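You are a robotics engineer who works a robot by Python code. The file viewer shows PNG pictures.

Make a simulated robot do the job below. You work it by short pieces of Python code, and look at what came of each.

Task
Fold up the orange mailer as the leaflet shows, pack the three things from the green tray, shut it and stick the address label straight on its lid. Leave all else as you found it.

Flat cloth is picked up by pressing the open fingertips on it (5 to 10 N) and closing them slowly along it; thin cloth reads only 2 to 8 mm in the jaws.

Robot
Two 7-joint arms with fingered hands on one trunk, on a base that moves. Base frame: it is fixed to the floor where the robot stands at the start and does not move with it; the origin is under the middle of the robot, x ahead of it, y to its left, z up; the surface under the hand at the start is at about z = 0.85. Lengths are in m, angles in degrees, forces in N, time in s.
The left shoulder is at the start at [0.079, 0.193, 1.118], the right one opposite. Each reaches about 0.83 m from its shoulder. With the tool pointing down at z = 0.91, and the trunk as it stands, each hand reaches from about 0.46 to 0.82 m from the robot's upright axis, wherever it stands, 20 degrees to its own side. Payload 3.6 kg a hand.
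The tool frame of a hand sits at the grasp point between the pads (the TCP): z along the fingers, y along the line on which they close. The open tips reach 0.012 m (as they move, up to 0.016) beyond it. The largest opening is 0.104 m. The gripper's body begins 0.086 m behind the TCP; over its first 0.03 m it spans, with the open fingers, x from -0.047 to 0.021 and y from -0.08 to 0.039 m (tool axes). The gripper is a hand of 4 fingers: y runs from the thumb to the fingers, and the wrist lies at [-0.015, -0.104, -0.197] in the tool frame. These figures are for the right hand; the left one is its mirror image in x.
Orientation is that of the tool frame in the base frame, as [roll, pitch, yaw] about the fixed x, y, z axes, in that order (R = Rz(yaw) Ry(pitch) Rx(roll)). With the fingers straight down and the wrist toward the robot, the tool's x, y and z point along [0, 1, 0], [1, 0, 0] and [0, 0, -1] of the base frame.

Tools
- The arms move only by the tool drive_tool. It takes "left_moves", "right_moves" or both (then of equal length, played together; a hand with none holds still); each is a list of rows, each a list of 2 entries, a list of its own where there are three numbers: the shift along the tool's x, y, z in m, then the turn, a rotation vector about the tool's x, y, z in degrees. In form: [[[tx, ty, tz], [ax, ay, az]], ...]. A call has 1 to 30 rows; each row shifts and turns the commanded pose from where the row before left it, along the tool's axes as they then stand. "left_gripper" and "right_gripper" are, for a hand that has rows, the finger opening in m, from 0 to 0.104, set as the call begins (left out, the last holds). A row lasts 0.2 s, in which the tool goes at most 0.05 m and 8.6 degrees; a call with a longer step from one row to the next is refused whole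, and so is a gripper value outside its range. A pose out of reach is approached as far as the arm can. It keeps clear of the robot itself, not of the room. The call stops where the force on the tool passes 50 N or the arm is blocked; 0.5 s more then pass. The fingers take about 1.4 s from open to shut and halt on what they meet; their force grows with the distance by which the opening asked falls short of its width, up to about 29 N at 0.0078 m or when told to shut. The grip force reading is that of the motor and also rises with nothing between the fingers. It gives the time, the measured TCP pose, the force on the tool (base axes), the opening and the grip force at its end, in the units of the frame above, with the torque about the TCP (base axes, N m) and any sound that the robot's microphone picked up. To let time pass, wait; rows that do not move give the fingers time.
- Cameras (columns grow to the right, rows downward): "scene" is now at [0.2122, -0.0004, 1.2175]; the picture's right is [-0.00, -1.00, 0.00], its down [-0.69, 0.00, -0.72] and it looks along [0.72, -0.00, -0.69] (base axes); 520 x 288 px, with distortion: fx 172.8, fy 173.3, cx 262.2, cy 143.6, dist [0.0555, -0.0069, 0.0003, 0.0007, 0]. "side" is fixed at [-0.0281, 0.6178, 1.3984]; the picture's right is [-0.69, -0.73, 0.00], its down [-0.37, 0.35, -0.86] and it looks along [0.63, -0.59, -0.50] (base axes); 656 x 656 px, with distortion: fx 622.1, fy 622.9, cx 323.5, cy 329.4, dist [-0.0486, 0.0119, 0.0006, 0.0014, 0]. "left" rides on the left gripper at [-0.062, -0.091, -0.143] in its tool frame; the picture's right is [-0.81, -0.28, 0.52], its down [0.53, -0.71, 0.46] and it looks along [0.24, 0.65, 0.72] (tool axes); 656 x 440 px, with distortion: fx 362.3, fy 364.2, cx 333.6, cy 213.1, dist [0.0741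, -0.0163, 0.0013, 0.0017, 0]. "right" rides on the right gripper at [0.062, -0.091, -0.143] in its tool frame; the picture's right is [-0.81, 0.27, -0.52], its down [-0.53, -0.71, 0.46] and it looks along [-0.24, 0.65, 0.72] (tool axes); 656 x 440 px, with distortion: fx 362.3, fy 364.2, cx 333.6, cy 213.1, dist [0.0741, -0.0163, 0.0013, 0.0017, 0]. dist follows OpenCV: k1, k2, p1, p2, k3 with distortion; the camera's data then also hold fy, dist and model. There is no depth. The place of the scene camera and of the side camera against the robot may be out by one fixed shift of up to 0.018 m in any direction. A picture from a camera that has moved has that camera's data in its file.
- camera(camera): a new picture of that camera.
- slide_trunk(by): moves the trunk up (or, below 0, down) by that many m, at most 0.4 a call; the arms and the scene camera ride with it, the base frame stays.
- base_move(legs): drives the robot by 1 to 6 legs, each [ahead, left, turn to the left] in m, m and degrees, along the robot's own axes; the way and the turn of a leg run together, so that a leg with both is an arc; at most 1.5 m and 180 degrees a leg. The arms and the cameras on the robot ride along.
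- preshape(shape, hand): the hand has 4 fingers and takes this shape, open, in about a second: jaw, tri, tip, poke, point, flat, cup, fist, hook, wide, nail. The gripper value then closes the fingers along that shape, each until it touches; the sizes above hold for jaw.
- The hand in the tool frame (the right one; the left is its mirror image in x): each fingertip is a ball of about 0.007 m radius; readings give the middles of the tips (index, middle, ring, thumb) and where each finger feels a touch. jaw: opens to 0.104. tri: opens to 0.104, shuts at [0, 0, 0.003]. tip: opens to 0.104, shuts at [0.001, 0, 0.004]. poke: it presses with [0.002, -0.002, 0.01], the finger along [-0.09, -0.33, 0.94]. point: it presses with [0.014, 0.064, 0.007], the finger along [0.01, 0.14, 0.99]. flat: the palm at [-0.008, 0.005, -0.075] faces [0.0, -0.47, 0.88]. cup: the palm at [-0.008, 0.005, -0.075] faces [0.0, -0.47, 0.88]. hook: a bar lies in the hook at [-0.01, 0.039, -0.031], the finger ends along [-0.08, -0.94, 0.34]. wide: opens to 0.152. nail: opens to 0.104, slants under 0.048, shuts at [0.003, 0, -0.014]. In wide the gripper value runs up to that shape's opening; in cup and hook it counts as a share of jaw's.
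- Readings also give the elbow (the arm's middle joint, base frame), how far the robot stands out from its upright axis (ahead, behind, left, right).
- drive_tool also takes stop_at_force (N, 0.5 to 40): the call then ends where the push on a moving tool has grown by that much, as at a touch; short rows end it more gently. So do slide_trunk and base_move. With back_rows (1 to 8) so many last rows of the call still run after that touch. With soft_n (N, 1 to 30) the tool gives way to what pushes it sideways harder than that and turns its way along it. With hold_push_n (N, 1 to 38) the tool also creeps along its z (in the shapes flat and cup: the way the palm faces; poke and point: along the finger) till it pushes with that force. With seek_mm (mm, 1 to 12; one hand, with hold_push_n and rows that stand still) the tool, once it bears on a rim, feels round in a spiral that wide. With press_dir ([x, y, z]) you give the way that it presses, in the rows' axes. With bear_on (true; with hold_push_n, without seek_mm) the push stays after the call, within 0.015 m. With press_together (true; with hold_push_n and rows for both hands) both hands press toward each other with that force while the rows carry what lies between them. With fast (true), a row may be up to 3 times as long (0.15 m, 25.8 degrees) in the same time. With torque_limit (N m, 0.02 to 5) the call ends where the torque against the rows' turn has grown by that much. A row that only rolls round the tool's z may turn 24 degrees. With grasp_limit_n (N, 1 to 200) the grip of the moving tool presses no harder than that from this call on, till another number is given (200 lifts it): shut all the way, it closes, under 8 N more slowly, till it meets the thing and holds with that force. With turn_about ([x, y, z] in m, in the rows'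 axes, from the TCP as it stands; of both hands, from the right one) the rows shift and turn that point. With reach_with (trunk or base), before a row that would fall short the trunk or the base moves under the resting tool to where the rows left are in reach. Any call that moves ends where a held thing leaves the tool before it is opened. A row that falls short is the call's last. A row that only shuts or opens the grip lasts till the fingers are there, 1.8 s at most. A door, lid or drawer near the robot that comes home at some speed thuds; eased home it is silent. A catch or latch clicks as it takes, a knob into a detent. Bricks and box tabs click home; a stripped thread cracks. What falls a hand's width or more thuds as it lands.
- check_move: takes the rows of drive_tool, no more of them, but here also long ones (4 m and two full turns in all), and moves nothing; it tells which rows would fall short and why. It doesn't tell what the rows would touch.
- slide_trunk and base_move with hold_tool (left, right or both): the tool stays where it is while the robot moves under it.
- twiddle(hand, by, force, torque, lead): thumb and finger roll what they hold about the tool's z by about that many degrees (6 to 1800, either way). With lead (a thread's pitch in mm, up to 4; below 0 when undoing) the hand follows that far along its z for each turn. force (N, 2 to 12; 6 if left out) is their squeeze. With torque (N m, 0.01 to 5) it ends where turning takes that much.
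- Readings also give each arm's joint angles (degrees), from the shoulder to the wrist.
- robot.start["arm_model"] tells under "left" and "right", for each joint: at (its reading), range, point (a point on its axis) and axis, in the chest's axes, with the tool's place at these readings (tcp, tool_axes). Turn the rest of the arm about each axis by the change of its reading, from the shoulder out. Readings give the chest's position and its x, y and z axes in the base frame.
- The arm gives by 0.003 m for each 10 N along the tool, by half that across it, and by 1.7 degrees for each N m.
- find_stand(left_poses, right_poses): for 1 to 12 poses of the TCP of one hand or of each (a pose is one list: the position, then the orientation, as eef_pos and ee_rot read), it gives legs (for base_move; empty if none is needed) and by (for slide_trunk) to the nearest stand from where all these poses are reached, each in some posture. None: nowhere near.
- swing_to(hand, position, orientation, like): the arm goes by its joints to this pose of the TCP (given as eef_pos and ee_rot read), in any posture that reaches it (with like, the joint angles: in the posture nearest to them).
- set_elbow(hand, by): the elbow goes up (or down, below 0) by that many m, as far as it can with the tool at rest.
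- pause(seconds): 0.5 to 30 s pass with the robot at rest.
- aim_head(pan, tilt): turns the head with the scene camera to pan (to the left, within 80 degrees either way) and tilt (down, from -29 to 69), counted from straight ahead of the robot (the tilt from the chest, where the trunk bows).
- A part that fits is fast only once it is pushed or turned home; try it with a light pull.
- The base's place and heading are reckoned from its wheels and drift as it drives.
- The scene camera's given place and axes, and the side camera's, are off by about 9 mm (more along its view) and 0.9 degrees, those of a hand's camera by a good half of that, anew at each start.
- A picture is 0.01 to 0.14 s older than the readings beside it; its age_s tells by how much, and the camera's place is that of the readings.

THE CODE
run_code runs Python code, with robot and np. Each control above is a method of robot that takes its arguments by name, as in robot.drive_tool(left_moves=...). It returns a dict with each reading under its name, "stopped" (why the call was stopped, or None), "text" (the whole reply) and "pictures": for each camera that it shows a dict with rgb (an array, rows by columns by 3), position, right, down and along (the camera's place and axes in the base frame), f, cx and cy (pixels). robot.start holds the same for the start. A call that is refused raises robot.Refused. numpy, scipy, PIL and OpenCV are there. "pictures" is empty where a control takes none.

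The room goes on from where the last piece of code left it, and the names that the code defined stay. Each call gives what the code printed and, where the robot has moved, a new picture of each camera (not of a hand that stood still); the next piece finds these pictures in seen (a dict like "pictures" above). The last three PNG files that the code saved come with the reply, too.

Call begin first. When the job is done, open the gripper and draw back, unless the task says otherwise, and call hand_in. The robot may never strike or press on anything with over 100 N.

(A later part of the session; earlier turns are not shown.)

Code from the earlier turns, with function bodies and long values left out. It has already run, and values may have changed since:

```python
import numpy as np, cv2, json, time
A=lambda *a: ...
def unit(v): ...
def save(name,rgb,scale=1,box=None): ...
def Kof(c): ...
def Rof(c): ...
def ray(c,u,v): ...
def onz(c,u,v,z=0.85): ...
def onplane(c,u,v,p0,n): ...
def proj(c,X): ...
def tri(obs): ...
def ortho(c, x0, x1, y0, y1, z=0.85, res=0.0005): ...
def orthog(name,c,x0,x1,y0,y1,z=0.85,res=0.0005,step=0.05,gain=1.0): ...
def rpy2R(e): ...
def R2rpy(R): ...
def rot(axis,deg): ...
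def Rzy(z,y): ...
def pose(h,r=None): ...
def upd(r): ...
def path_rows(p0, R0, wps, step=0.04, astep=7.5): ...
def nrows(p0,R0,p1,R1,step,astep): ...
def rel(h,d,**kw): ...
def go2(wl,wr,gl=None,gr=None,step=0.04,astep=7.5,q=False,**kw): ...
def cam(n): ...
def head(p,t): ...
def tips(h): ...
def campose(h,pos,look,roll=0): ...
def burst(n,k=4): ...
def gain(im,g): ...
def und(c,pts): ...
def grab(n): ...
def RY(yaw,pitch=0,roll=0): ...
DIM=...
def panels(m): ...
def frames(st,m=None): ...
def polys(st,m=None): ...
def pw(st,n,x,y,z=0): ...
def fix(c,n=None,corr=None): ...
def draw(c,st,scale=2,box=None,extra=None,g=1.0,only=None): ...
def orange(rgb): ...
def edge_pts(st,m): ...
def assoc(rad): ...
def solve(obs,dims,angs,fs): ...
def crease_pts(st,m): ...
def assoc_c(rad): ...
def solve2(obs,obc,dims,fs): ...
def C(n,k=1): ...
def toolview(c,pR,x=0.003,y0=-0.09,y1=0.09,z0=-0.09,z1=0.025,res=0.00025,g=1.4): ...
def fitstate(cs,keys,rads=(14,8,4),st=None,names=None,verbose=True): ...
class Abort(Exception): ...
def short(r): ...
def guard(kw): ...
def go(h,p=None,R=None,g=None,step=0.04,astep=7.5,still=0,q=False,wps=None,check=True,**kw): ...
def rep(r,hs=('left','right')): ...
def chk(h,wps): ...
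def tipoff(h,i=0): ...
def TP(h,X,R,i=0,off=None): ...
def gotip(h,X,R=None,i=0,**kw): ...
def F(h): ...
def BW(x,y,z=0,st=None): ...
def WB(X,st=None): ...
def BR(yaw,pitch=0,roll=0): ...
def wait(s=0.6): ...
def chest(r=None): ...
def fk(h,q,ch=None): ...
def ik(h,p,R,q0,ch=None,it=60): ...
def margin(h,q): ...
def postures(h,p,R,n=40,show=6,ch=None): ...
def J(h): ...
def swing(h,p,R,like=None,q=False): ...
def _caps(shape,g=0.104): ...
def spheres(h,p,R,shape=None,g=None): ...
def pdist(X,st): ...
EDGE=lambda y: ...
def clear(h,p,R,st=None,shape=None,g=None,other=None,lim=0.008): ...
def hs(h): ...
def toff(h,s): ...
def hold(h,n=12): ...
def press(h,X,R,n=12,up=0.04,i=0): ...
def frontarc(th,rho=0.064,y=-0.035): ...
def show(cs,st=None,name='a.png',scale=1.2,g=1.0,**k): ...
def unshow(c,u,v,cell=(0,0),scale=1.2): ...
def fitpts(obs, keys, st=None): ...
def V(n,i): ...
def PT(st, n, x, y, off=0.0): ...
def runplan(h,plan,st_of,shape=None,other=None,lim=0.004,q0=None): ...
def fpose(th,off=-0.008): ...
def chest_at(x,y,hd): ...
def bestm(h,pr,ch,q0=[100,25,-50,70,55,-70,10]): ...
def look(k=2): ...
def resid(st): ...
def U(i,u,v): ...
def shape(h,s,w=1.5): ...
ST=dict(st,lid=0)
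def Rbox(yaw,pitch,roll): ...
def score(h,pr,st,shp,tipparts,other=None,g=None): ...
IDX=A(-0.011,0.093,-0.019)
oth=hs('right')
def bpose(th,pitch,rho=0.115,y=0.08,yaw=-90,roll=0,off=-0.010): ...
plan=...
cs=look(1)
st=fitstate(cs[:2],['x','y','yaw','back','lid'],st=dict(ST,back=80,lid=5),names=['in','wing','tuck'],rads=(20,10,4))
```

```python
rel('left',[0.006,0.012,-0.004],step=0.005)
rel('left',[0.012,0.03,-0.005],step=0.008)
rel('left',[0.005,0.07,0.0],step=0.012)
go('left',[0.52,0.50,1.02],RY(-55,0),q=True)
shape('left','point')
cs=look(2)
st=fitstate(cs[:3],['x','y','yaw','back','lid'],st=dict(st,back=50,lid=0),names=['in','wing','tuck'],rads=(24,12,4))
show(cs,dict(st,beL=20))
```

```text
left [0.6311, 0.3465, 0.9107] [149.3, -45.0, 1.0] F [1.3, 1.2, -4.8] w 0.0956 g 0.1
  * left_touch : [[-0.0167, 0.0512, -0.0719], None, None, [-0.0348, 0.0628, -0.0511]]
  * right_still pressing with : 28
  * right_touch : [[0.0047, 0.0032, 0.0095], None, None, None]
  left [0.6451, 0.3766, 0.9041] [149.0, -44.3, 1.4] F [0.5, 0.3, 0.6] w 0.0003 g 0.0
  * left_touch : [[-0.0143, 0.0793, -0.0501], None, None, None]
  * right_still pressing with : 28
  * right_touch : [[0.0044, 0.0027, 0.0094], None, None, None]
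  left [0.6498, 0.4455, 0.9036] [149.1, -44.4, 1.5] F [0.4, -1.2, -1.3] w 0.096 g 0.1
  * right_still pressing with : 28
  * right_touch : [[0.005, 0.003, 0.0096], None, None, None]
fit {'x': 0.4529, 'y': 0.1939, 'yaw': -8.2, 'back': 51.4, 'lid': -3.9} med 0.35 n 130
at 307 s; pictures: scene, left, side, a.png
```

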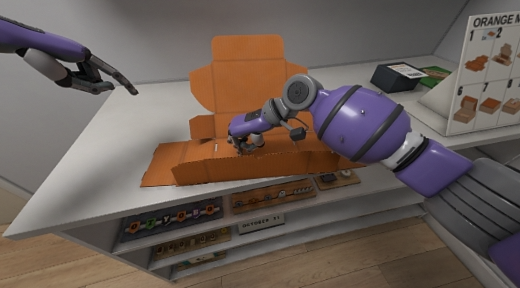

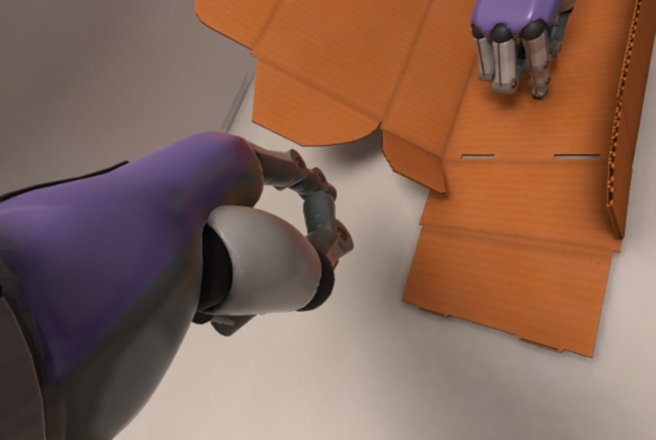

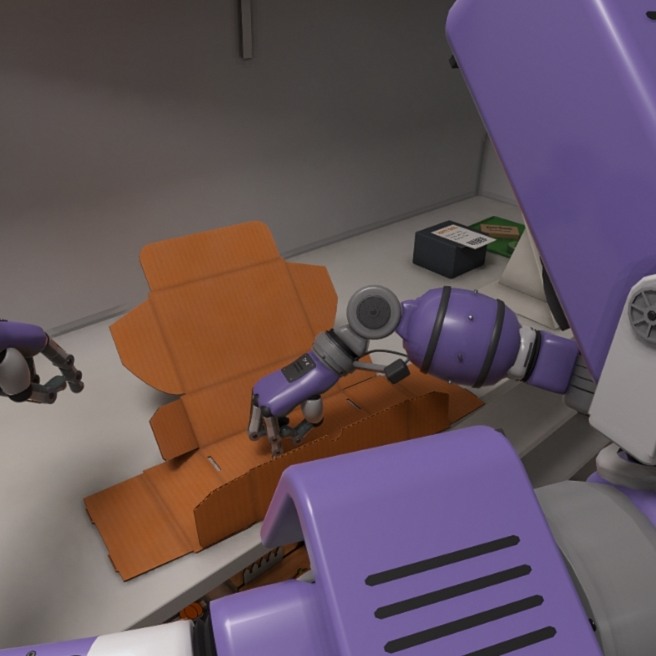

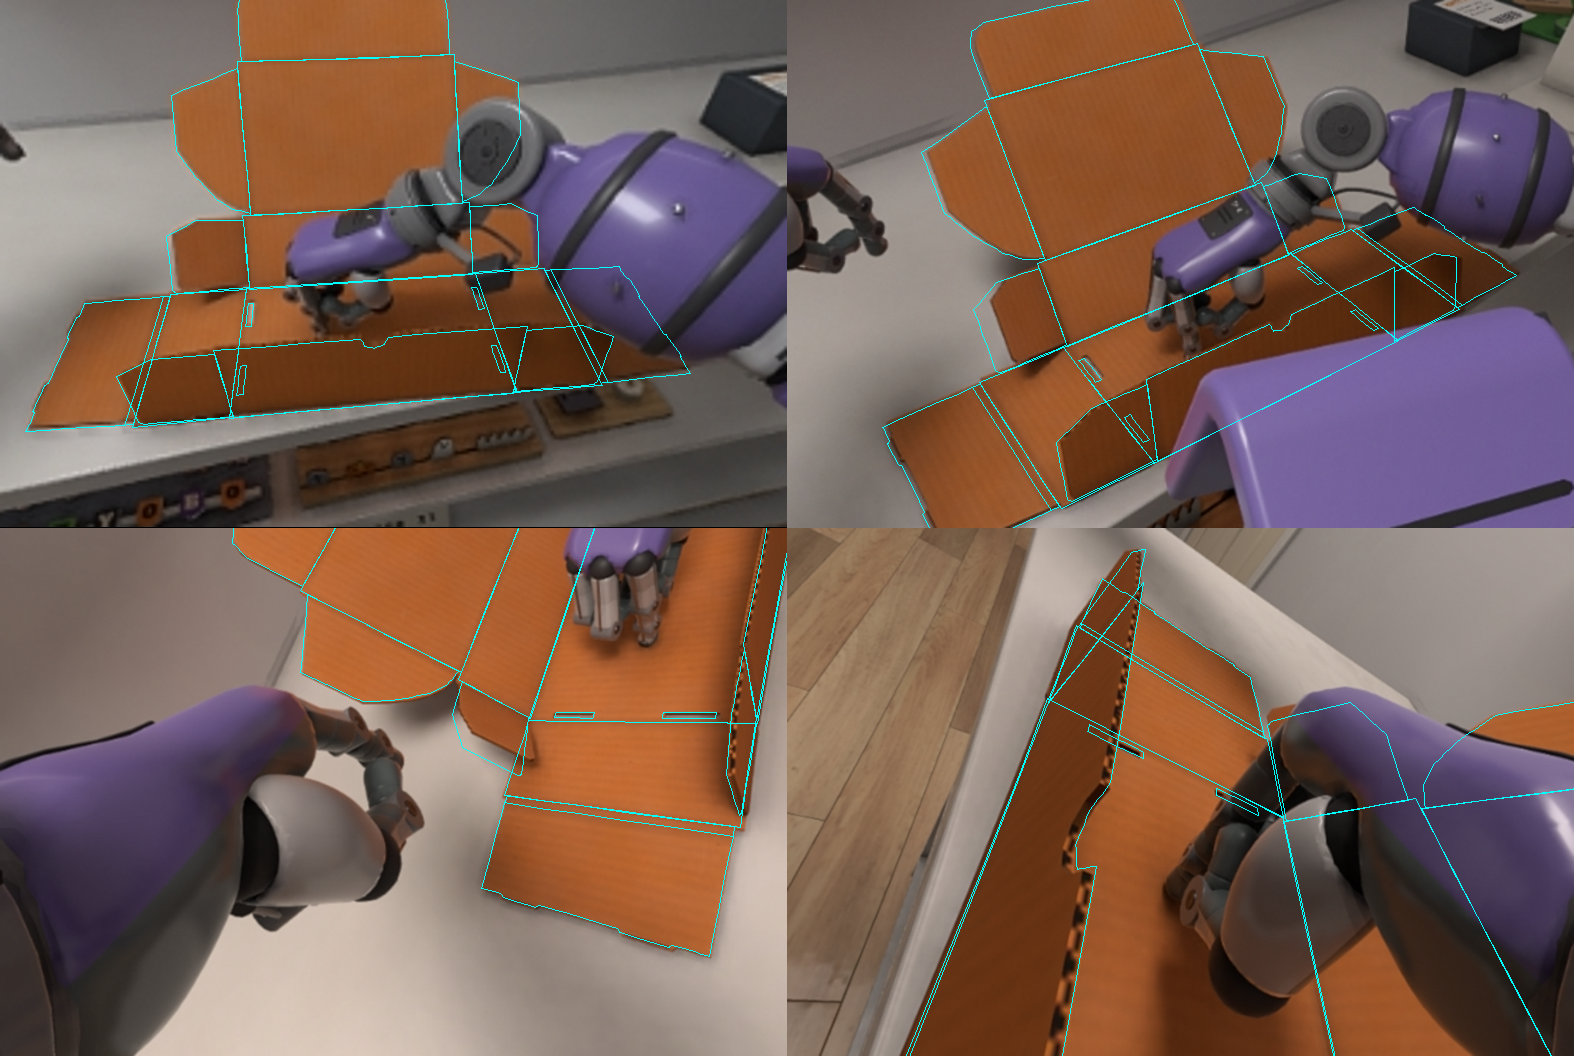

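```python
ST=fitpts([(cs[1],'beL',V('beL',3),U(1,990,297)),(cs[1],'beL',V('beL',2),U(1,1014,361)),(cs[2],'beL',V('beL',2),U(2,532,759))],['beL'],dict(st,beL=33))
oth=hs('right')
def epose(a,R=BR(-30,8)): return TP('left',PT(dict(ST,beL=a),'beL',DIM['d']+0.035,0.175,0.008),R)
plan=[(a,epose(a)) for a in(55,35,15,-6)]
runplan('left',plan,lambda a:dict(ST,beL=min(a,ST['beL'])),other=oth,lim=0.008)
p,R=plan[0][1]
go('left',wps=[(p+A(-0.02,0.04,0.06),R),(p,R)],q=True)
for a in(35,15,0,-8):
    r=go('left',wps=[epose(a)],step=0.006,still=3,q=True); print(a,r.get('left_mean force'),r.get('left_touch'))
c1=[C('side'),C('left')]
go('left',wps=[epose(50),(p+A(-0.02,0.06,0.08),R)],step=0.015,q=True)
go('left',[0.52,0.50,1.02],RY(-55,0),q=True)
cs=look(2)
st=fitstate(cs[:3],['x','y','yaw','back','lid'],st=dict(ST,beL=5),names=['in','wing','tuck'],rads=(12,4))
show(c1+cs[1:3],dict(st,beL=0))
```

```text
{'beL': 36.5} res [ 0.5  4.1 -0.6  2.7  2.4  0.1]
55 m17  [0.25 0.71 1.02] []
35 m20  [0.25 0.72 1.03] ['beL/index 3', 'beL/itip -2']
15 m23  [0.25 0.72 1.03] ['beL/index 6', 'beL/itip -2']
-6 m28  [0.25 0.71 1.02] ['beL/itip -2']
35 [0.03, 0.07, -0.07] None
15 [-0.39, -0.25, 0.12] [[-0.0106, 0.0688, 0.0047], None, None, None]
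0 [-0.44, 0.17, 0.05] None
-8 [-1.01, -0.18, 1.29] [[-0.0111, 0.0694, 0.0052], None, None, None]
fit {'x': 0.4535, 'y': 0.1932, 'yaw': -8.3, 'back': 46.8, 'lid': -8.5} med 0.54 n 126
at 318 s; pictures: scene, side, a.png
```

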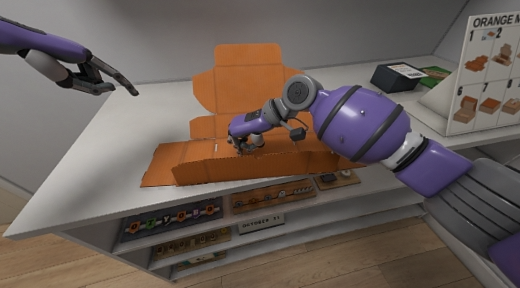

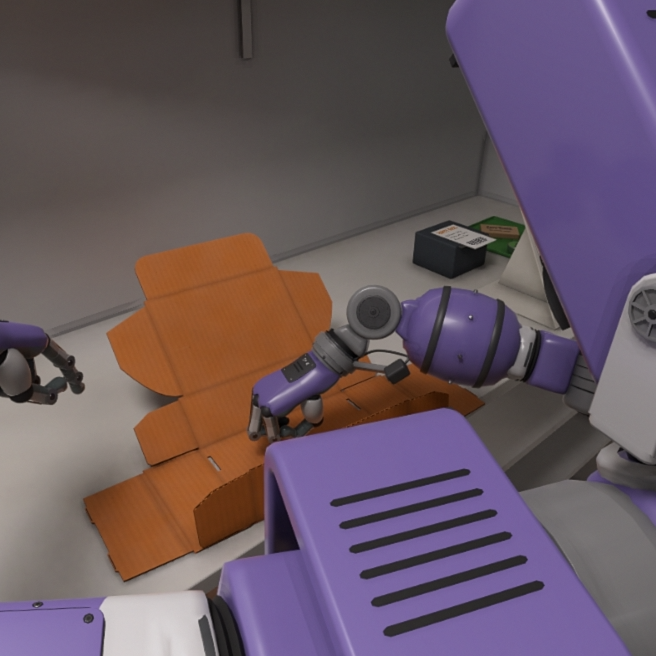

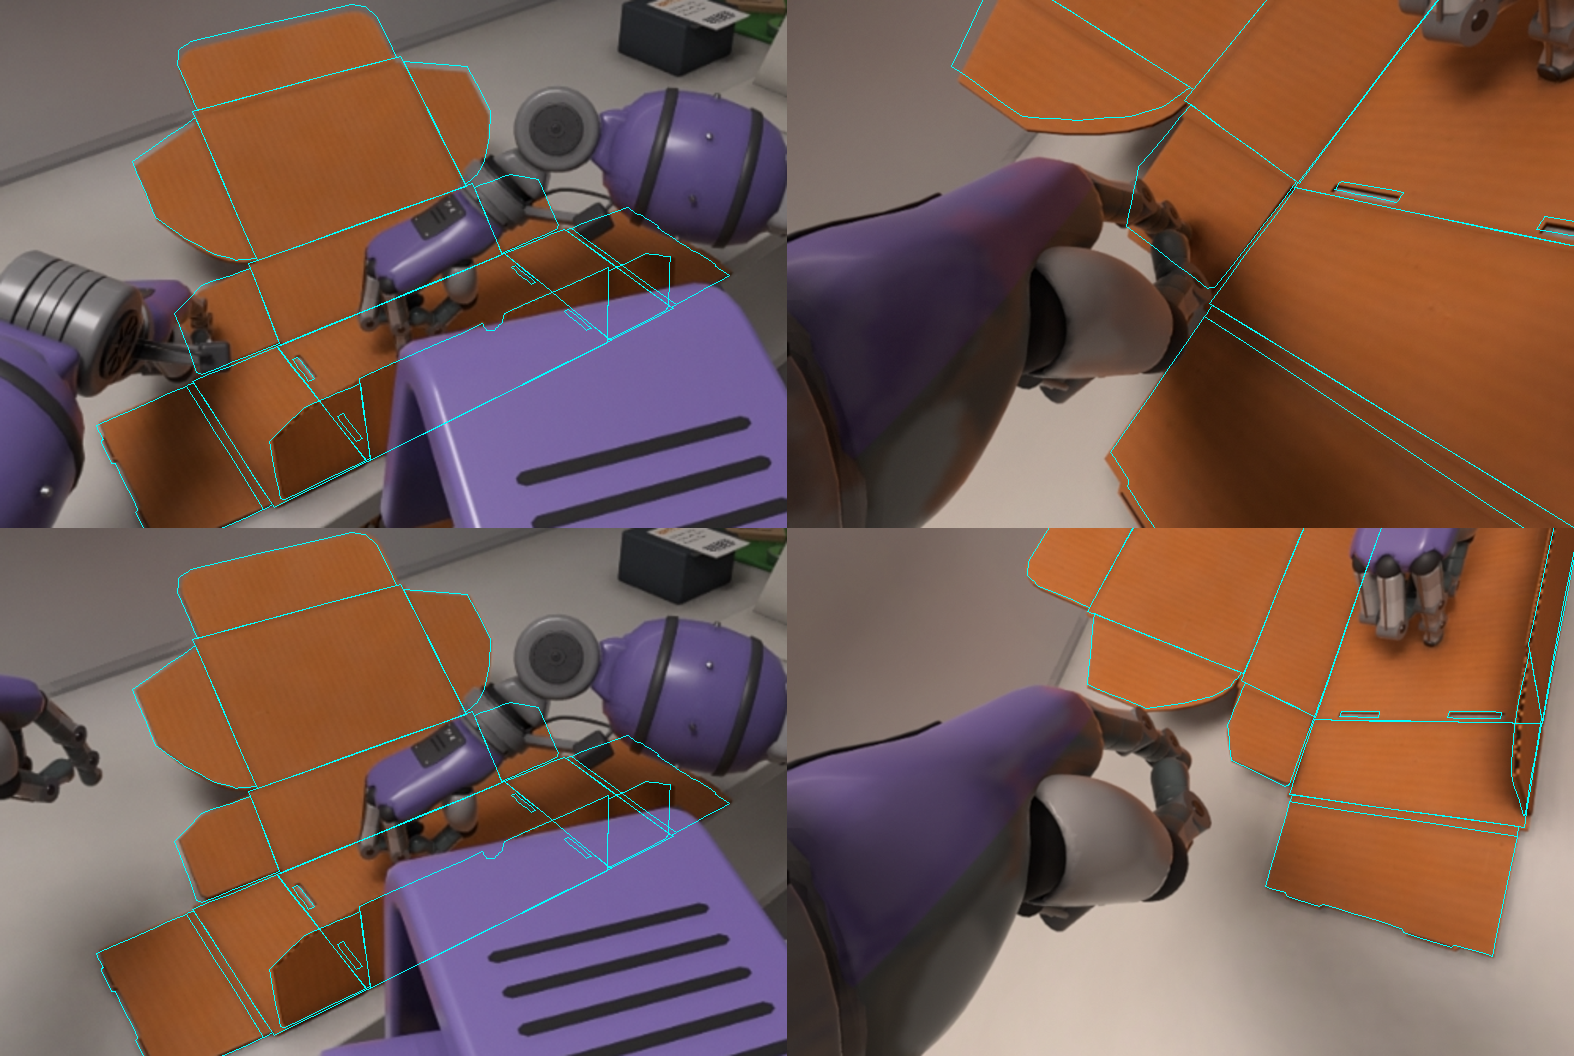

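```python
ST=dict(st,beL=4)
res=[]
for xy in [(-0.03,-0.14),(-0.03,-0.155),(-0.02,-0.15),(-0.04,-0.145)]:
  for yaw in(60,75,90):
    for pitch in(15,25,33):
        pr=TP('right',BW(*xy,0.007),BR(yaw,pitch),off=toff('right','poke'))
        sc_=min(score('right',pr,dict(ST,back=t,lid=l),'poke',[toff('right','poke')]) for t,l in((115,0),(128,3),(140,5)))
        q,e=ik('right',*pr,J('right')); res.append((round(sc_*1000),xy,yaw,pitch,round(margin('right',q)),e<1e-3))
res.sort(key=lambda x:-x[0]); print(res[:12])
PO=toff('left','point')
for th in(38,50,70,90,115,140):
    s=dict(ST,back=th,lid=0); X=PT(s,'back',DIM['d']+0.135,0.115,-0.008); res=[]
    for yaw in(-65,-75,-85,-95):
      for pitch in(10,20,30,40):
        for roll in(0,20,40,60,80):
            pr=TP('left',X,Rbox(yaw,pitch,roll),off=PO); res.append((round(score('left',pr,s,'point',[PO])*1000),yaw,pitch,roll,pr))
    res.sort(key=lambda x:-x[0]); out=[]
    for x in res[:45]:
        q,e=ik('left',*x[4],[80,50,-35,60,110,-85,-90])
        if e<1e-3 and margin('left',q)>12: out.append(x[:4])
    print(th,out[:8])
```

```text
[(-8, (-0.03, -0.155), 90, 33, 26, np.True_), (-8, (-0.02, -0.15), 75, 25, 46, np.True_), (-8, (-0.02, -0.15), 90, 33, 25, np.True_), (-9, (-0.03, -0.155), 75, 33, 41, np.True_), (-9, (-0.03, -0.155), 90, 25, 29, np.True_), (-10, (-0.03, -0.155), 60, 15, 52, np.True_), (-10, (-0.02, -0.15), 60, 25, 56, np.True_), (-10, (-0.02, -0.15), 75, 33, 42, np.True_), (-11, (-0.03, -0.155), 60, 33, 47, np.True_), (-11, (-0.02, -0.15), 60, 15, 55, np.True_), (-12, (-0.03, -0.14), 90, 33, 28, np.True_), (-12, (-0.03, -0.155), 75, 25, 46, np.True_)]
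38 [(7, -65, 10, 20), (4, -65, 10, 40), (4, -75, 10, 20), (4, -75, 10, 40), (4, -85, 10, 40), (4, -95, 10, 40), (2, -95, 10, 60), (1, -85, 10, 20)]
50 [(8, -65, 10, 40), (6, -75, 10, 40), (4, -85, 10, 40), (4, -95, 10, 60), (3, -65, 10, 20), (2, -75, 10, 60), (2, -85, 10, 60), (1, -65, 10, 60)]
70 [(8, -65, 10, 60), (6, -75, 10, 60), (4, -85, 10, 60), (4, -95, 10, 80), (3, -65, 10, 40), (2, -75, 10, 80), (2, -85, 10, 80), (1, -95, 10, 60)]
90 [(6, -75, 10, 80), (4, -85, 10, 80), (3, -65, 10, 60), (1, -95, 10, 80), (0, -65, 10, 80), (-2, -75, 10, 60), (-3, -65, 20, 60), (-3, -75, 20, 80)]
115 [(5, -95, 10, 0), (3, -95, 20, 0), (-1, -85, 10, 0), (-1, -95, 30, 0), (-2, -95, 10, 20), (-2, -95, 20, 20), (-3, -65, 30, 0), (-3, -75, 40, 0)]
140 [(14, -95, 10, 0), (9, -85, 10, 0), (8, -95, 20, 0), (7, -95, 10, 20), (4, -95, 20, 20), (3, -75, 10, 0), (2, -85, 20, 0), (1, -85, 10, 20)]
at 318 s; pictures: none, as the robot has not moved
```

```python
def score(h,pr,st,shp,tipparts,other=None,g=None):
    X,r,nm=spheres(h,*pr,shp,g); D=pdist(X,st); d=np.min([v for v in D.values()],0)-r
    d=np.minimum(d,np.hypot(np.maximum(EDGE(X[:,1])-X[:,0],0),np.maximum(X[:,2]-0.85,0))-r)
    if other is not None: d=np.minimum(d,(np.linalg.norm(X[:,None]-other[0][None],axis=2)-other[1]).min(1)-r-0.012)
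    dt=np.min([np.linalg.norm(X-(pr[0]+pr[1]@t),axis=1) for t in tipparts],0)
    near=dt<0.03
    if d[near].min()<-0.003: return d[near].min()
    return d[~near].min()
for xy,yaw,pitch in [((-0.03,-0.155),90,33),((-0.03,-0.175),80,30),((-0.04,-0.17),80,30)]:
    pr=TP('right',BW(*xy,0.007),BR(yaw,pitch),off=toff('right','poke'))
    print(xy,[clear('right',*pr,dict(ST,back=t,lid=0),'poke',lim=0.003) for t in(125,140)])
res=[]
for shp in('point',):
 for xy in [(-0.03,-0.14),(-0.03,-0.155),(-0.04,-0.145),(-0.04,-0.16),(-0.03,-0.17)]:
  for yaw in(60,75,90):
    for pitch in(0,10,18):
        pr=TP('right',BW(*xy,0.007),BR(yaw,pitch),off=toff('right',shp))
        sc_=min(score('right',pr,dict(ST,back=t,lid=l),shp,[toff('right',shp)]) for t,l in((115,0),(128,3),(140,5)))
        q,e=ik('right',*pr,J('right')); res.append((round(sc_*1000),xy,yaw,pitch,round(margin('right',q)),bool(e<1e-3)))
res.sort(key=lambda x:-x[0]); print(res[:10])
for th in(38,50,70,90,115,140):
    s=dict(ST,back=th,lid=0); res=[]
    for y in(0.115,0.15):
     X=PT(s,'back',DIM['d']+0.15,y,-0.008)
     for yaw in(-70,-80,-90,-100):
      for pitch in(10,25,40,55):
        for roll in(-40,-20,0,20,40):
            pr=TP('left',X,Rbox(yaw,pitch,roll),off=PO); res.append((round(score('left',pr,s,'point',[PO])*1000),y,yaw,pitch,roll,pr))
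    res.sort(key=lambda x:-x[0]); out=[]
    for x in res[:60]:
        q,e=ik('left',*x[5],[80,50,-35,60,110,-85,-90])
        if e<1e-3 and margin('left',q)>12: out.append(x[:5])
    print(th,out[:7])
```

```text
(-0.03, -0.155) [['sideR/itip -0', 'table/itip 1'], ['sideR/itip -0', 'wingR/index -6', 'wingR/mid -9', 'wingR/palm -7', 'table/itip 1']]
(-0.03, -0.175) [['sideR/itip -0', 'table/itip 1'], ['sideR/itip -0', 'table/itip 1']]
(-0.04, -0.17) [['sideR/itip -0', 'table/itip 1'], ['sideR/itip -0', 'wingR/mid -2', 'table/itip 1']]
[(20, (-0.03, -0.17), 75, 10, 39, True), (20, (-0.03, -0.17), 90, 10, 24, True), (19, (-0.04, -0.16), 90, 10, 26, True), (19, (-0.03, -0.17), 90, 0, 26, True), (18, (-0.03, -0.155), 90, 10, 26, True), (17, (-0.03, -0.155), 75, 10, 40, True), (17, (-0.03, -0.17), 75, 0, 37, True), (13, (-0.03, -0.17), 60, 0, 47, True), (13, (-0.03, -0.17), 60, 10, 54, True), (12, (-0.03, -0.14), 75, 18, 43, True)]
38 [(-6, 0.115, -70, 10, 20), (-6, 0.115, -70, 10, 40), (-6, 0.115, -70, 40, -20), (-6, 0.115, -70, 40, 40), (-6, 0.115, -80, 10, 40), (-6, 0.115, -90, 10, 40), (-6, 0.115, -100, 10, 40)]
50 [(-6, 0.115, -70, 10, 40), (-6, 0.115, -70, 40, -40), (-6, 0.115, -70, 40, 0), (-6, 0.115, -80, 10, 40), (-6, 0.115, -80, 25, 0)]
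70 [(4, 0.15, -80, 40, -40), (4, 0.15, -80, 55, -40), (3, 0.15, -80, 55, -20), (1, 0.15, -70, 25, -40), (1, 0.15, -80, 40, -20), (0, 0.15, -70, 40, -40), (-2, 0.115, -80, 55, -40)]
90 [(6, 0.15, -90, 40, -40), (6, 0.15, -90, 40, -20), (5, 0.15, -80, 55, -40), (5, 0.15, -90, 40, 0), (5, 0.15, -90, 55, -40), (5, 0.15, -90, 55, -20), (5, 0.15, -90, 55, 0)]
115 [(12, 0.15, -90, 10, -20), (10, 0.115, -90, 10, -20), (10, 0.15, -100, 10, 0), (10, 0.15, -100, 25, 0), (9, 0.115, -70, 10, -40), (9, 0.15, -80, 25, -40), (9, 0.15, -90, 25, -20)]
140 [(21, 0.15, -70, 10, -40), (21, 0.15, -80, 10, -40), (20, 0.115, -70, 10, -40), (20, 0.115, -80, 10, -40), (20, 0.115, -90, 10, -40), (20, 0.15, -100, 10, -20), (19, 0.115, -100, 10, -20)]
at 318 s; pictures: none, as the robot has not moved
```

```python
def com(st):
    Pn,T=frames(st); tot=0; m=np.zeros(3)
    for n in Pn:
        if n.startswith('slot'): continue
        M=cv2.moments(np.array(Pn[n][3],np.float32)*1000); a=abs(M['m00']); c=(T[n]@A(M['m10']/M['m00']/1000,M['m01']/M['m00']/1000,0,1))[:3]; tot+=a; m+=a*c
    return WB(m/tot,st)
print(com(ST))
print(chest(),fk('left',J('left'))[2][1])
r=upd(robot.slide_trunk(by=-0.07,hold_tool='right')); rep(r)
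print(chest(),fk('left',J('left'))[2][1],r['trunk travel left (down, up)'])
```

```text
[ 0.0679 -0.      0.0445]
(array([-0.0173,  0.3021,  1.1314]), array([[ 0.7778,  0.4137,  0.4731],
       [-0.3528,  0.9104, -0.2161],
       [-0.5201,  0.0011,  0.8541]])) [0.0779 0.4704 1.1212]
  left [0.5203, 0.4994, 0.9494] [-179.9, -0.1, 35.0] F [0.0, -0.8, 0.3] w 0.0001 g 0.0
  right [0.4593, 0.2363, 0.8621] [169.3, 0.2, 159.8] F [-0.2, -6.7, 27.1] w 0.0 g 0.1
  * right_still pressing with : 28
  * right_touch : [[0.0051, 0.004, 0.0097], None, None, None]
(array([-0.0055,  0.297 ,  1.0665]), array([[ 0.746 ,  0.4138,  0.5218],
       [-0.3384,  0.9104, -0.2381],
       [-0.5736,  0.001 ,  0.8191]])) [0.0891 0.4656 1.0552] [-0.281, 0.255]
at 320 s; pictures: scene, left, side
```

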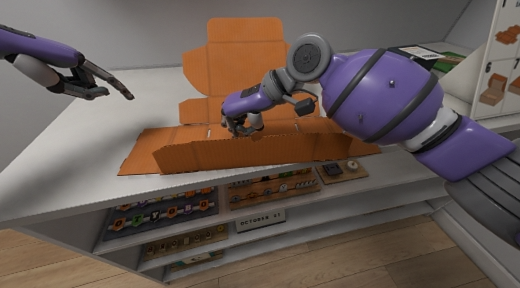

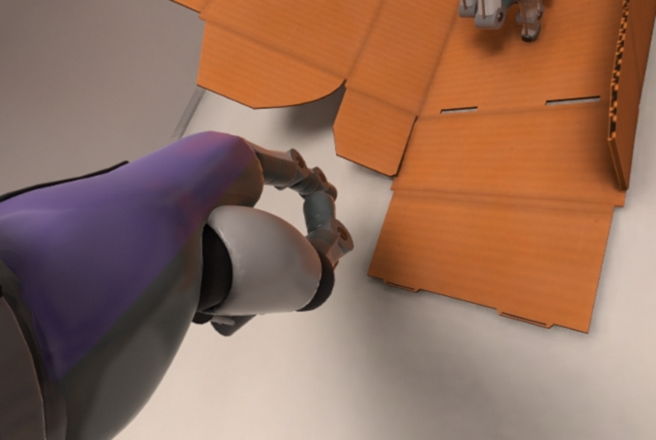

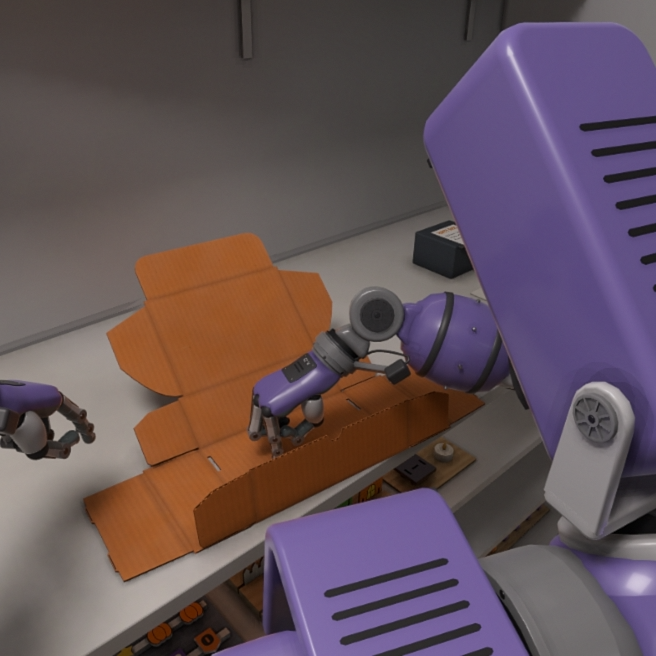

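```python
r=upd(robot.slide_trunk(by=0.07,hold_tool='right')); rep(r,('right',))
rel('right',[0,0,0.012],step=0.004,q=True)
rel('right',[-0.005,0,0.10],step=0.02,q=True)
go('right',[0.38,0.08,1.03],RY(35,-5),q=True)
shape('right','jaw')
head(10,38)
cs=look(2)
st=fitstate(cs,['x','y','yaw','back','lid'],names=['in','wing','tuck','slot'],rads=(8,4))
show(cs,st)
```

```text
right [0.4605, 0.238, 0.8622] [169.3, 0.1, 159.8] F [-4.1, -6.7, 30.3] w 0.0 g 0.1
  * right_still pressing with : 28
  * right_touch : [[0.0047, 0.0032, 0.0099], None, None, None]
fit {'x': 0.4538, 'y': 0.1957, 'yaw': -8.2, 'back': 46.5, 'lid': -8.0} med 0.5 n 219
at 330 s; pictures: scene, right, left, side, a.png
```

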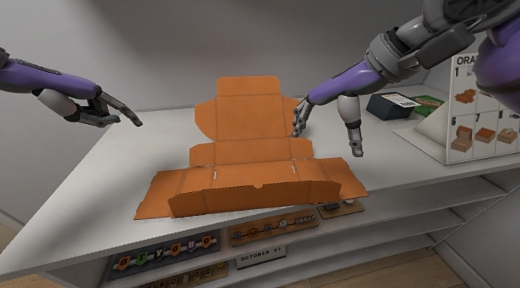

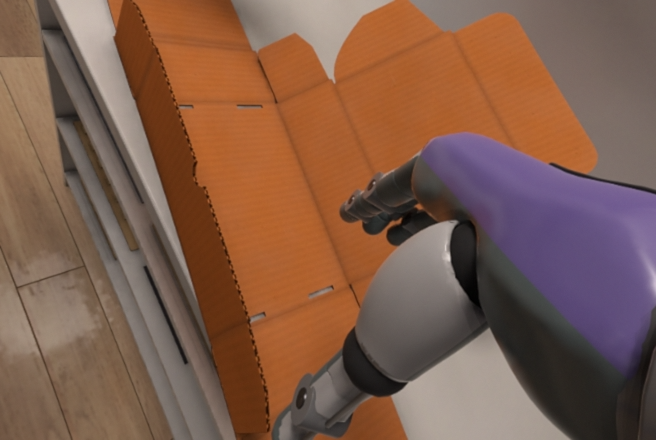

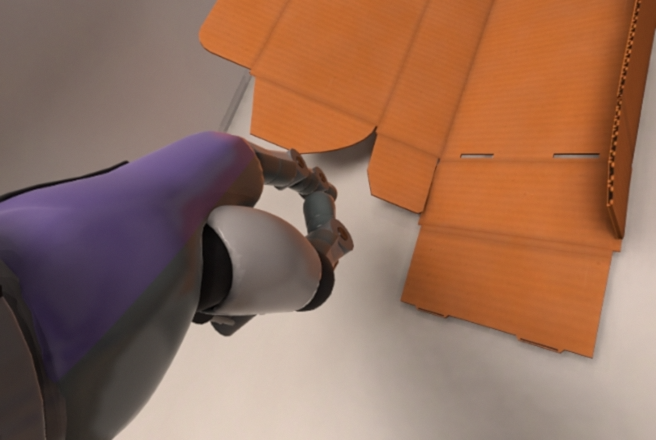

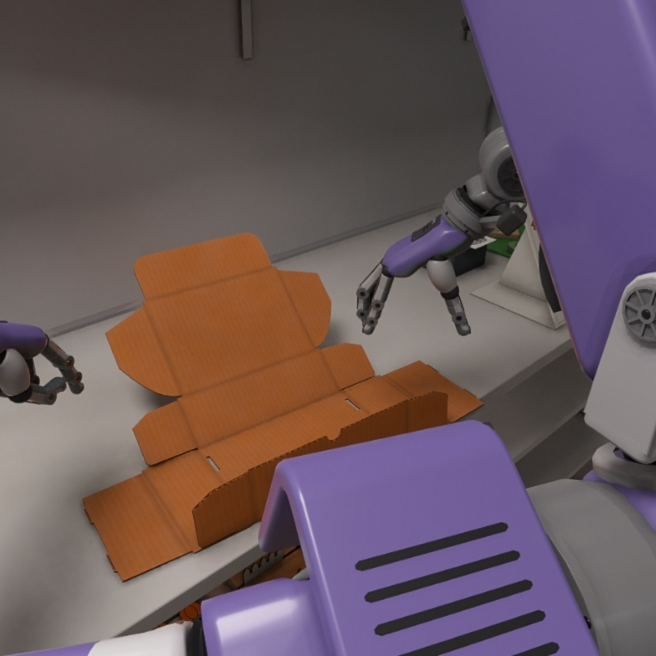

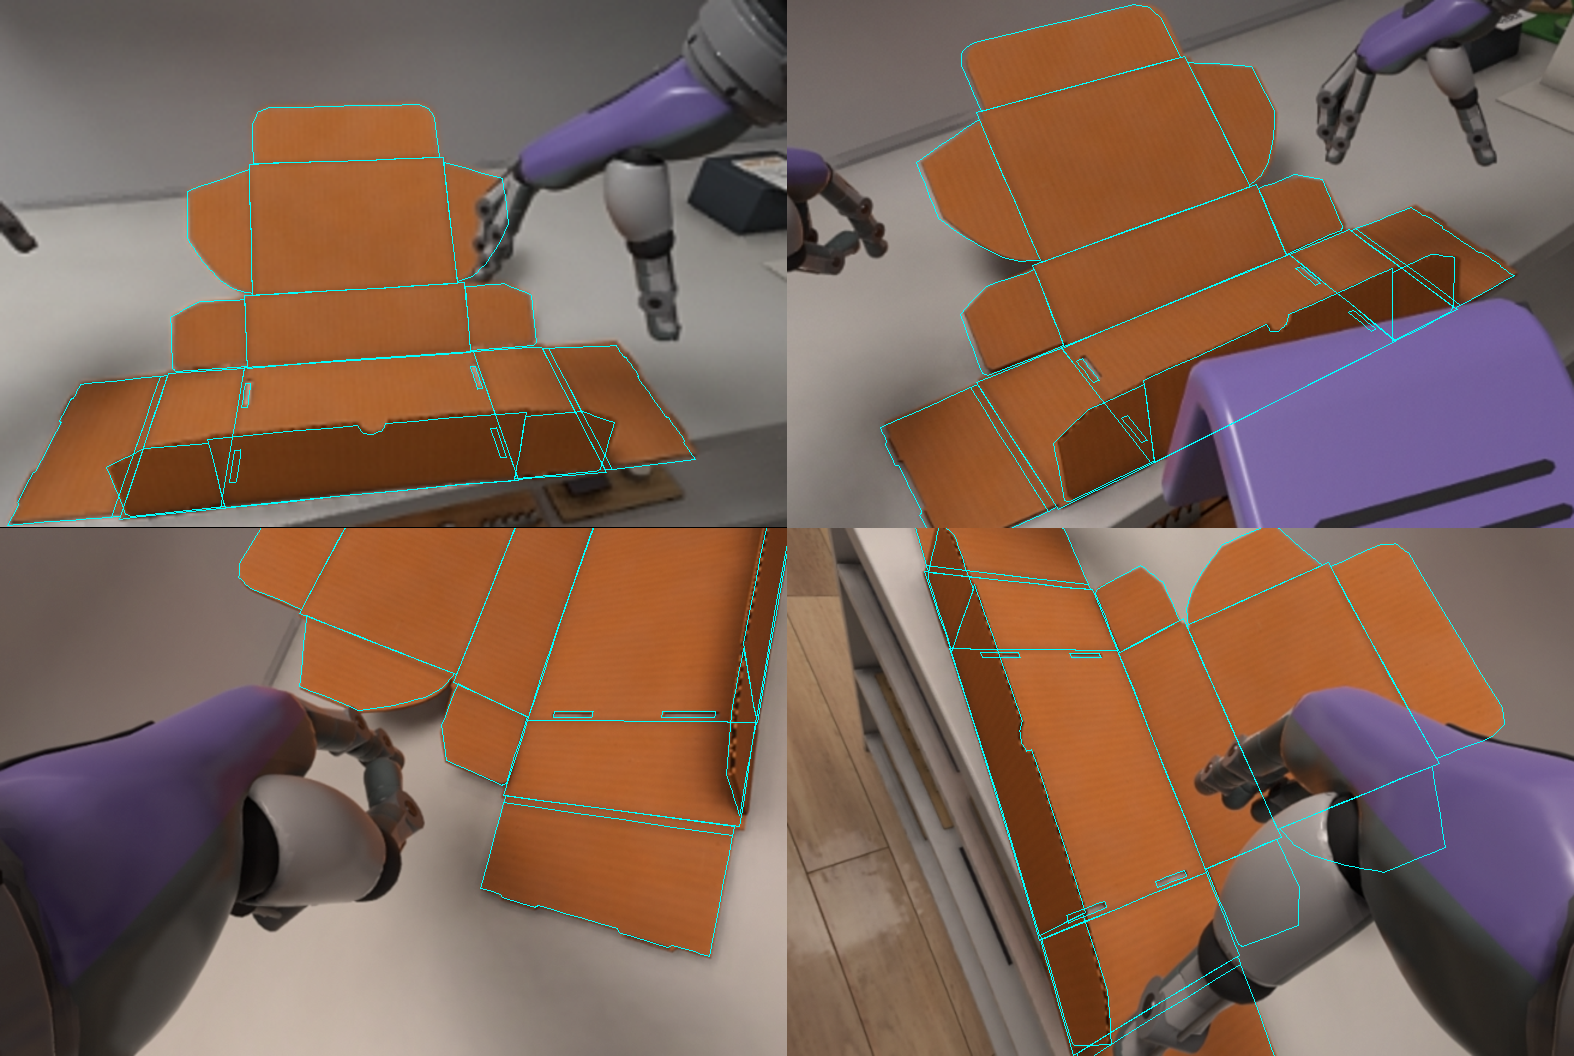

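```python
ST=st; STsave=dict(ST)
ST=dict(ST,x=0.468,y=0.2,yaw=14); ch=chest_at(-0.055,0.33,-12)
for xy,yaw in(((-0.03,-0.155),75),((-0.03,-0.16),65)):
    pr=TP('right',BW(*xy,0.007),BR(yaw,10),off=toff('right','point')); print(bestm('right',pr,ch),min(score('right',pr,dict(ST,back=t,lid=l),'point',[toff('right','point')]) for t,l in((115,0),(128,3),(140,8))))
for th in(46,60,75,90,115,140):
    s=dict(ST,back=th,lid=-8 if th<70 else 0); res=[]
    for rho,y in((0.065,0.095),(0.09,0.095),(0.11,0.10)):
     X=PT(s,'lid' if rho>0.075 else 'back',DIM['d']+rho,y,-0.008)
     for yaw in(-85,-95,-105,-115):
      for pitch in(10,25,40):
        for roll in(-45,-30,-15,0,15):
            pr=TP('left',X,Rbox(yaw,pitch,roll),off=PO); res.append((round(score('left',pr,s,'point',[PO])*1000),rho,yaw,pitch,roll,pr))
    res.sort(key=lambda x:-x[0]); out=[]
    for x in res[:60]:
        q,e=ik('left',*x[5],[80,50,-35,60,110,-85,-90],ch)
        if e<1e-3 and margin('left',q)>12: out.append(x[:5])
    print(th,out[:7])
ST=STsave
```

```text
(np.float64(14.343877397465462), array([ 103.6086,   25.9997,  -50.2141,   26.02  ,  100.5079, -100.6561, -102.1821])) 0.015204820483011496
(np.float64(23.169074051814093), array([ 94.6782,  36.1948, -46.2098,  48.2871, 103.2035, -91.8309, -85.7482])) 0.012110031831254054
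46 [(-1, 0.065, -105, 40, -15), (-2, 0.065, -95, 25, -45), (-2, 0.065, -95, 40, -30), (-3, 0.065, -105, 40, 0), (-3, 0.09, -95, 25, -30), (-3, 0.09, -95, 40, -45), (-3, 0.11, -95, 25, -30)]
60 [(5, 0.065, -105, 25, -30), (4, 0.065, -105, 40, -15), (3, 0.065, -105, 40, -30), (3, 0.09, -105, 40, -30), (3, 0.09, -105, 40, -15), (3, 0.11, -105, 40, -30), (3, 0.11, -105, 40, -15)]
75 [(11, 0.065, -115, 25, -15), (11, 0.065, -115, 40, 0), (10, 0.065, -105, 25, -45), (10, 0.09, -115, 25, -15), (10, 0.09, -115, 40, 0), (10, 0.11, -115, 25, -15), (10, 0.11, -115, 40, 0)]
90 [(14, 0.065, -115, 25, -15), (13, 0.065, -115, 10, -15), (13, 0.09, -115, 10, -15), (13, 0.09, -115, 25, -15), (13, 0.11, -115, 10, -15), (13, 0.11, -115, 25, -15), (12, 0.065, -95, 10, -45)]
115 [(22, 0.09, -115, 10, -30), (22, 0.11, -115, 10, -30), (21, 0.065, -105, 10, -45), (20, 0.065, -115, 10, -15), (20, 0.09, -105, 10, -45), (20, 0.09, -115, 10, -15), (20, 0.11, -105, 10, -45)]
140 [(23, 0.065, -115, 10, -15), (22, 0.065, -85, 10, -45), (22, 0.065, -115, 10, -30), (22, 0.065, -115, 10, 0), (22, 0.09, -115, 10, -30), (22, 0.09, -115, 10, -15), (22, 0.11, -115, 10, -30)]
at 330 s; pictures: none, as the robot has not moved
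```

```python
def movebox(h,x,y,yaw,wall_y=0.008,lift=0.003,rho=0.052,pitch=-8):
    global ST
    tw=4 if h=='right' else -4
    pg=PT(ST,'front',-DIM['d']-rho,wall_y); Rg=BR(tw,pitch)
    go(h,wps=[(pg+A(0,0,0.075),Rg)],g=0.035,q=True)
    go(h,pg,Rg,step=0.015,q=True)
    go(h,g=0.0,still=4,grasp_limit_n=15,q=True)
    ST=dict(ST,x=x,y=y,yaw=yaw); p2=PT(ST,'front',-DIM['d']-rho,wall_y); R2=BR(tw,pitch)
    r=go(h,wps=[(pg+A(0,0,lift),Rg),(p2+A(0,0,lift),R2),(p2,R2)],step=0.008,astep=2.5)
    go(h,g=0.035,still=4,q=True)
    go(h,p2+A(0,0,0.08),R2,step=0.02,q=True)
go('left',[0.50,0.55,1.05],RY(-45,0),q=True)
movebox('right',0.468,0.2,14)
go('right',[0.36,0.0,1.05],RY(30,-5),q=True)
shape('right','point')
r=upd(robot.base_move(legs=[[0,0,12.5],[0.015,0,0]])); print(r['robot x, y, heading'])
go('left',[0.47,0.52,1.06],RY(-40,0),q=True)
go('right',[0.47,-0.04,1.06],RY(45,-5),q=True)
head(0,40)
cs=look(2)
st=fitstate([cs[0],cs[2],cs[3]],['x','y','yaw','back','lid'],names=['in','wing','tuck','slot'],rads=(20,8,4))
show(cs,st)
```

```text
right [0.3979, 0.192, 0.9037] [-172.3, -0.1, 108.0] F [-1.2, -0.1, -0.1] w 0.0 g 14.4
  * right_touch : [[0.0054, -0.004, 0.0033], [-0.0107, -0.0044, 0.0038], [-0.0292, -0.0051, 0.0001], [-0.001, -0.0068, 0.0033]]
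[-0.058, 0.3236, -12.4]
fit {'x': 0.4624, 'y': 0.1967, 'yaw': 15.6, 'back': 45.4, 'lid': -4.0} med 0.26 n 164
at 353 s; pictures: scene, right, left, side, a.png
```

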